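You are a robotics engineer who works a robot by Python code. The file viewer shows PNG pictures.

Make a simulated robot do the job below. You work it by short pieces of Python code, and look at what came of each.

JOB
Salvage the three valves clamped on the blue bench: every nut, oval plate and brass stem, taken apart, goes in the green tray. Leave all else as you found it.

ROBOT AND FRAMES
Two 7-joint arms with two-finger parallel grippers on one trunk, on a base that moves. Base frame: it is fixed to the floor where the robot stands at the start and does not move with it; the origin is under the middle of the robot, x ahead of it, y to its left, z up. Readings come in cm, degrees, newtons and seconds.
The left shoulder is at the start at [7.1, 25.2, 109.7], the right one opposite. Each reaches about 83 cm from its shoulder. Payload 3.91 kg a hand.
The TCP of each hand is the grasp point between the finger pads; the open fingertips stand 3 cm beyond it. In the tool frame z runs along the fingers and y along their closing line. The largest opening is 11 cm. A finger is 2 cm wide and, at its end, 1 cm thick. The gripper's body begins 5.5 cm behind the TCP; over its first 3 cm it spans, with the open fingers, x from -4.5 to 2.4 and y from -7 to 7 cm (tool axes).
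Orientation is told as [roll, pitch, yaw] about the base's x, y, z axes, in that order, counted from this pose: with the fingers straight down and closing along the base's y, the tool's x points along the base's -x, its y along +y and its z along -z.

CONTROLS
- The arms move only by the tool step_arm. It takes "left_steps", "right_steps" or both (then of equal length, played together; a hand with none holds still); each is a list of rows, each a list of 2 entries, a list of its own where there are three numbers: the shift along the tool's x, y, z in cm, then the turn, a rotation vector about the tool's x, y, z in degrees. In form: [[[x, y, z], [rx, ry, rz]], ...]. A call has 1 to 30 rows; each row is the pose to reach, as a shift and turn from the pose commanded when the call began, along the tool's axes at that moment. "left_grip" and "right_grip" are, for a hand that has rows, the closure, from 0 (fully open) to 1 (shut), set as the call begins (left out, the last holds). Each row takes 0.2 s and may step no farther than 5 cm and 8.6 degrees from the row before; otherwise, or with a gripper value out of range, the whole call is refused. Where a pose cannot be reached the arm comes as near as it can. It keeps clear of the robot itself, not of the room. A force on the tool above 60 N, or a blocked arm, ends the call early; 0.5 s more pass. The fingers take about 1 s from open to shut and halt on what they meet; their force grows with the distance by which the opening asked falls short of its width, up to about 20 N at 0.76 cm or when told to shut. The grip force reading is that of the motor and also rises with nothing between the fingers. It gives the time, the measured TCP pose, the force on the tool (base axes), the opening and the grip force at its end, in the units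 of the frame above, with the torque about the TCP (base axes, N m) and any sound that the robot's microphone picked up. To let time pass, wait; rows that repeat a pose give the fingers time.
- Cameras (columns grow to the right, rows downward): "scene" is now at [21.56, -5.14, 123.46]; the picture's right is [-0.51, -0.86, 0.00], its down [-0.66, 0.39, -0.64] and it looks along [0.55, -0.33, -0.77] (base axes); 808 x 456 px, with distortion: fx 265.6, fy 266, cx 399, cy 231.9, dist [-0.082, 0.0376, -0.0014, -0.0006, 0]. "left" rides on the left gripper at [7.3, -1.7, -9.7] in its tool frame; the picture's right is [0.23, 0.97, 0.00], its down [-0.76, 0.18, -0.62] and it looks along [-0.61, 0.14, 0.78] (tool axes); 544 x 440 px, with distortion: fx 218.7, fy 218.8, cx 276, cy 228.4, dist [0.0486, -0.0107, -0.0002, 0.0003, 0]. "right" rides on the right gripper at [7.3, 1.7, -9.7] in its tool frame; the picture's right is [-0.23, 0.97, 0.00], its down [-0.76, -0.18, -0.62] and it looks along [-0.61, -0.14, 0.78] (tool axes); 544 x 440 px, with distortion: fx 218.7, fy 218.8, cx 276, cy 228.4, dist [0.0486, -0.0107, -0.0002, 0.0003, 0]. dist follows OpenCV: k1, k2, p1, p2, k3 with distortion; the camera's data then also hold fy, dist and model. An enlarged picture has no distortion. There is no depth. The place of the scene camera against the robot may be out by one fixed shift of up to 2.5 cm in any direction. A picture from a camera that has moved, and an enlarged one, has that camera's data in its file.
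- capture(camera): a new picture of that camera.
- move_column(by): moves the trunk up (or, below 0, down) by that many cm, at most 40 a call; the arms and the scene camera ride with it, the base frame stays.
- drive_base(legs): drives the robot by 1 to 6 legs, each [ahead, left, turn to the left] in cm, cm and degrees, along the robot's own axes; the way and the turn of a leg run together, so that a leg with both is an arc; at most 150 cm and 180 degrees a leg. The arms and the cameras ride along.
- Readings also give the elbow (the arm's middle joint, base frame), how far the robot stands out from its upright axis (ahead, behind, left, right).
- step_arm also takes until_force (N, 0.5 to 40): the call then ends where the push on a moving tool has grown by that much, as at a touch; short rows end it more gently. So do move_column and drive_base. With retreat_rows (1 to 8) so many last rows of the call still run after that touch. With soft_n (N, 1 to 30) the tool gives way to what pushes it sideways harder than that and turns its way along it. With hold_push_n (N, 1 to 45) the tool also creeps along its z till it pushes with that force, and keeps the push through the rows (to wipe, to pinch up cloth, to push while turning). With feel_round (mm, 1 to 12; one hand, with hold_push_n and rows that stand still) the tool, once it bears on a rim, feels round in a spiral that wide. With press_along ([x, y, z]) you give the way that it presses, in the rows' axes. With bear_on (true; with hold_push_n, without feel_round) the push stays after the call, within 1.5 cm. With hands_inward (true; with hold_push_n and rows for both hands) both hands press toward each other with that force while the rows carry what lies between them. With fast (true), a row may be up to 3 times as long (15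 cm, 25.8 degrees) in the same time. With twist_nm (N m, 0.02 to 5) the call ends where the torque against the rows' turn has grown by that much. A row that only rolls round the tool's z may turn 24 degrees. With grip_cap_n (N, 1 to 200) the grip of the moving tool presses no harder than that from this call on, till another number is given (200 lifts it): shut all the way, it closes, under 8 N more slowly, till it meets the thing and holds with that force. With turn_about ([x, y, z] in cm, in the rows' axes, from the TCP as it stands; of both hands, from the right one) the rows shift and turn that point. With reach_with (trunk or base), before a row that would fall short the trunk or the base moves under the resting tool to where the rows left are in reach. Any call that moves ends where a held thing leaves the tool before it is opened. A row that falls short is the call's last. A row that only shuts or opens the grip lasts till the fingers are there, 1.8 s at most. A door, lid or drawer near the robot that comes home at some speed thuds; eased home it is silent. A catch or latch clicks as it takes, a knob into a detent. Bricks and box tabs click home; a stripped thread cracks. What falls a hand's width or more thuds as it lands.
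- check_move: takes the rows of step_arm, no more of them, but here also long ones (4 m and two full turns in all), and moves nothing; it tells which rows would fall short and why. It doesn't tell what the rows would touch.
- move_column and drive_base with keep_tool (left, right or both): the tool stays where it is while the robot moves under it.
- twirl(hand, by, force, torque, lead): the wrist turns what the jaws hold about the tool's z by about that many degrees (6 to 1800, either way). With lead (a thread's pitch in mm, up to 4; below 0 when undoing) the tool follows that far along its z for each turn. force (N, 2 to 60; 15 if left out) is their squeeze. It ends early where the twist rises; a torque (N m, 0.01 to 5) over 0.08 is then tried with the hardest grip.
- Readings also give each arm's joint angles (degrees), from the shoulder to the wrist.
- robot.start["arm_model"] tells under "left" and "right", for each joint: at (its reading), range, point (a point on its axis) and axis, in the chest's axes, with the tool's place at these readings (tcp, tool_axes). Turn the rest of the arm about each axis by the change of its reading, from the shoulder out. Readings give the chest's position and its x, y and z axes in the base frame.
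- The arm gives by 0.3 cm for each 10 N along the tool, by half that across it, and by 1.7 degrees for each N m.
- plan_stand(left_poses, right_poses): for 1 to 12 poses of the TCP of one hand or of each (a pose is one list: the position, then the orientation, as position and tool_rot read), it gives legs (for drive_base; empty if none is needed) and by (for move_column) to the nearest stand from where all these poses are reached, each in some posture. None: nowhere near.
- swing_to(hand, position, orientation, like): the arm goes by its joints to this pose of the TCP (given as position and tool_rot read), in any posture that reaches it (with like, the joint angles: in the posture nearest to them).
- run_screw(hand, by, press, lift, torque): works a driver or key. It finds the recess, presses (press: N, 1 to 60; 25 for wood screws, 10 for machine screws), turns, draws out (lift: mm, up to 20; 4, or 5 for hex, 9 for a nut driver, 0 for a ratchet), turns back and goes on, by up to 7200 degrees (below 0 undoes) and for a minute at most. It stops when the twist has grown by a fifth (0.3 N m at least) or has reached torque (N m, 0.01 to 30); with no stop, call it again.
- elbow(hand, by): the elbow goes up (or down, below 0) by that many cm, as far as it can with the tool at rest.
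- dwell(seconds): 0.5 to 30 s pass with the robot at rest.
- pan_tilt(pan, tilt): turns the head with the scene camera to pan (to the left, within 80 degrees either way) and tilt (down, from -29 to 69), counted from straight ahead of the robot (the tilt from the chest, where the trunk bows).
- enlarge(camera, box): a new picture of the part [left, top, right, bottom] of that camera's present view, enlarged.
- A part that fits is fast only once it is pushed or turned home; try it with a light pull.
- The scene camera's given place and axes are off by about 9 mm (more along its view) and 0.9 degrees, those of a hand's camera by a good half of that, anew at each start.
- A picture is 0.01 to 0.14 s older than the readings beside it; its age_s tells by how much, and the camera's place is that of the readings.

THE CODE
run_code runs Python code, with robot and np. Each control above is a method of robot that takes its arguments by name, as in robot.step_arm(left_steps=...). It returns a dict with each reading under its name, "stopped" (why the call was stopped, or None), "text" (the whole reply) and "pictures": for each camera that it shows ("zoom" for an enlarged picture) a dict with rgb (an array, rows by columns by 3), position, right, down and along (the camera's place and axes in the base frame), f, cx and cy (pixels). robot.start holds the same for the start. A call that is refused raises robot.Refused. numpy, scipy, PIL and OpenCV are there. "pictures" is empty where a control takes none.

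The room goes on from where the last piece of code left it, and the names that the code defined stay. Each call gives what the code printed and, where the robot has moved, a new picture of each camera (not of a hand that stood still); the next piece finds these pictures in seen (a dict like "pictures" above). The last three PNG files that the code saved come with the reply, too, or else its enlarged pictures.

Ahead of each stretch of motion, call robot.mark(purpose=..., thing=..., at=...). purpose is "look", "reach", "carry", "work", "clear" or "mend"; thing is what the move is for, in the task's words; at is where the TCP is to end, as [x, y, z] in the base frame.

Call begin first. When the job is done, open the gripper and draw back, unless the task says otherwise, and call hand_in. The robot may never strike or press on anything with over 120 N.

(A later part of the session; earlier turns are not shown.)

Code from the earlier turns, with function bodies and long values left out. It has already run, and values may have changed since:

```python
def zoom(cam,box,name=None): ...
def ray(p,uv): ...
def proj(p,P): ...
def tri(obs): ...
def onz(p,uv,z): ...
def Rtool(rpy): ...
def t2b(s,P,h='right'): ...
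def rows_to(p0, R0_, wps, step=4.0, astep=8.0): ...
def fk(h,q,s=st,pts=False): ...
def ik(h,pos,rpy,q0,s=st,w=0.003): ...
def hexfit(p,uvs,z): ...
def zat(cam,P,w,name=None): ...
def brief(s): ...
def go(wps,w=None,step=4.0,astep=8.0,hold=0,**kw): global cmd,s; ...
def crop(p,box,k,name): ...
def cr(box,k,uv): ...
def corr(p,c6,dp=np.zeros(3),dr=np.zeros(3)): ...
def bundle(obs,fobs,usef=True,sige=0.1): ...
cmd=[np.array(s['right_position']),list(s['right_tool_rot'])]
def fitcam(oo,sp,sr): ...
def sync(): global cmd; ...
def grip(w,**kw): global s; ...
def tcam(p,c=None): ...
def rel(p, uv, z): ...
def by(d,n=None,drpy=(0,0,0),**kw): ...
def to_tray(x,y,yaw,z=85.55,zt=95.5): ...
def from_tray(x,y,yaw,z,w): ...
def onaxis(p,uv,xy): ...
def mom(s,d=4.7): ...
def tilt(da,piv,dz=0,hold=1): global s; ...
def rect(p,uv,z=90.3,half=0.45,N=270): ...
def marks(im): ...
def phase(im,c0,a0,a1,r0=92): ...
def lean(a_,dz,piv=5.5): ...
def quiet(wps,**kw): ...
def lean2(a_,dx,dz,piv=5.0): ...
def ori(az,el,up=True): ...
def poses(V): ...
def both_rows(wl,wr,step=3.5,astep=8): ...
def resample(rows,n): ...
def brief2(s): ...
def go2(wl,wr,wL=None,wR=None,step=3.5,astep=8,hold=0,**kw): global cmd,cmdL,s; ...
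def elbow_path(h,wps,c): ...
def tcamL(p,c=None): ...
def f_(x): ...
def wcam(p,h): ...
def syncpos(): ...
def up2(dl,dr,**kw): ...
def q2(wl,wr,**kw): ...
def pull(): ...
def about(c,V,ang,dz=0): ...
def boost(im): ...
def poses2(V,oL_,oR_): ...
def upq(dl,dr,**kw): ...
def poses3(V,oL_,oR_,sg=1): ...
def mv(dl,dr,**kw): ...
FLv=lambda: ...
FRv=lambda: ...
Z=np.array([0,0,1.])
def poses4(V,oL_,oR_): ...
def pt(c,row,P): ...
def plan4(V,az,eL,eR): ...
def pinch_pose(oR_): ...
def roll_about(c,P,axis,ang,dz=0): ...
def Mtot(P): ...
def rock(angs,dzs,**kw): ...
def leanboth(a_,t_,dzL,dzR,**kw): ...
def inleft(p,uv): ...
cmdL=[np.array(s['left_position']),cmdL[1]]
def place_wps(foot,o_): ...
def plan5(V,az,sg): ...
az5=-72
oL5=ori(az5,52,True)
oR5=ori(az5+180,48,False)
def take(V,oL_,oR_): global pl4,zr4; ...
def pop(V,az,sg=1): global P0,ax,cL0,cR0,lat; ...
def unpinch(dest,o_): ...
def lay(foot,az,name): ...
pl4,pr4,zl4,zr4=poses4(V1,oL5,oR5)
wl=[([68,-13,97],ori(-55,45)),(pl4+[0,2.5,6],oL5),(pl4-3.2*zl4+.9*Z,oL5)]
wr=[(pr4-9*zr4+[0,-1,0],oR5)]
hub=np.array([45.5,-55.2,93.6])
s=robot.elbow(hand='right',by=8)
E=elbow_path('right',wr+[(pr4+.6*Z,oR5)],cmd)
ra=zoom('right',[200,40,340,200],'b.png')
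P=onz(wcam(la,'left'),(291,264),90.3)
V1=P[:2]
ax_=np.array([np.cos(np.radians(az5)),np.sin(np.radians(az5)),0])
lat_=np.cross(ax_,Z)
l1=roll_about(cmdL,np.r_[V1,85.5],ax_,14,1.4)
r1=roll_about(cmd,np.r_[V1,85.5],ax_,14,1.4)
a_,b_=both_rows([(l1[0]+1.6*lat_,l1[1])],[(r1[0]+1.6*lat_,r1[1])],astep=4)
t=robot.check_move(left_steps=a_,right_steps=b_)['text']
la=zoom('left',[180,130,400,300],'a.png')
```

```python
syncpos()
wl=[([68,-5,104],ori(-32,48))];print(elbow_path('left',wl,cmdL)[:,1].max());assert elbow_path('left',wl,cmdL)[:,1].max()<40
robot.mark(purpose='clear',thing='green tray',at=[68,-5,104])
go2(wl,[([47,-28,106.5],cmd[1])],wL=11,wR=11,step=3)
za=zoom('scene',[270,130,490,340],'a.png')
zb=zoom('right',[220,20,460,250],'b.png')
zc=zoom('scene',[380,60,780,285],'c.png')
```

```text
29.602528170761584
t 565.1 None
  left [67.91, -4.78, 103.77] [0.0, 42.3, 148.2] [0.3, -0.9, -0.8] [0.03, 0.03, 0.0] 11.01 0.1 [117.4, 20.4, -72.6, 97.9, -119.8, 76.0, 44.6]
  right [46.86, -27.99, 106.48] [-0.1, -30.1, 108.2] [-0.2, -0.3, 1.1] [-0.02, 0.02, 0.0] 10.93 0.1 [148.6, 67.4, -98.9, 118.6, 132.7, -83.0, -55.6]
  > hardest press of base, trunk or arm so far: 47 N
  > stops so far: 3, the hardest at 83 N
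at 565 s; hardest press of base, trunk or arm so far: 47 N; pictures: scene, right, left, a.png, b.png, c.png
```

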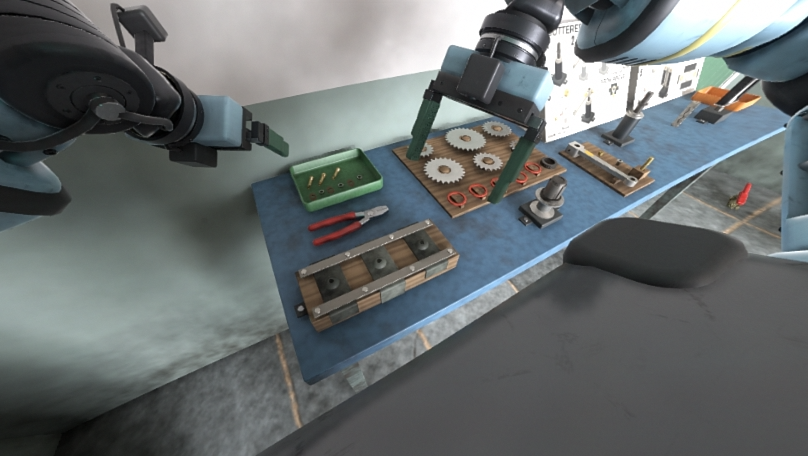

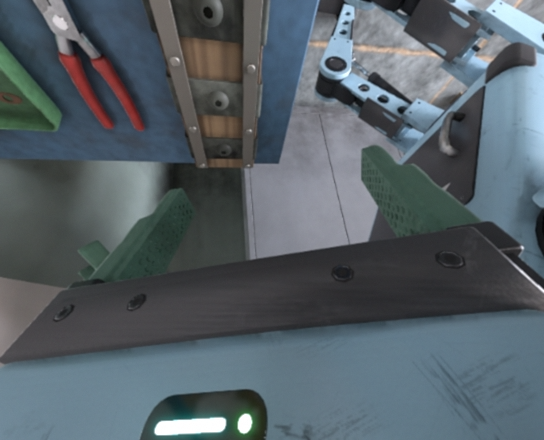

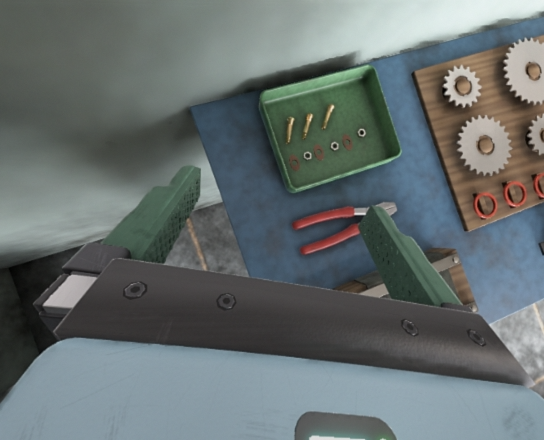

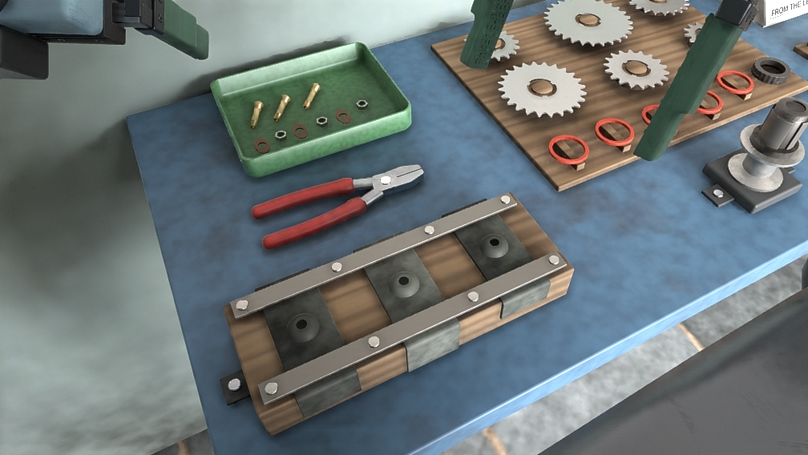

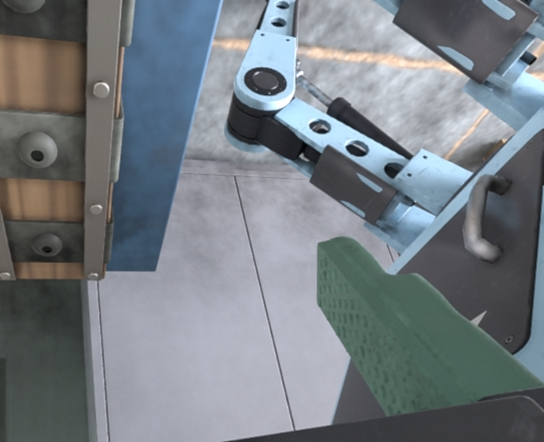

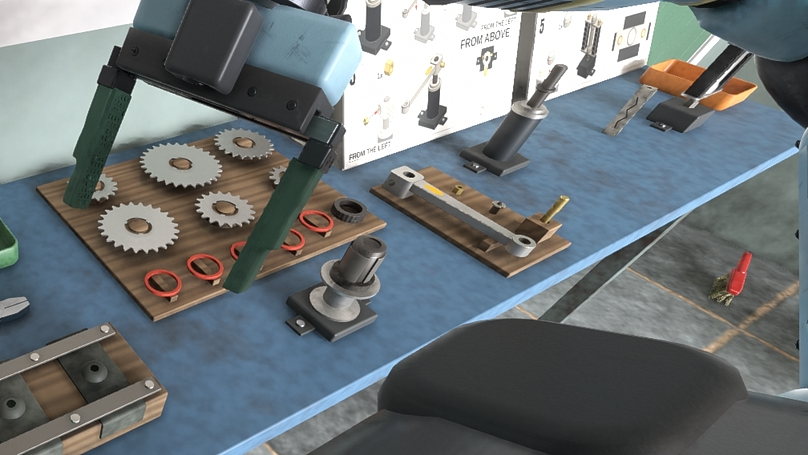

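Request:
hand_in()

```text
Handed in.
```

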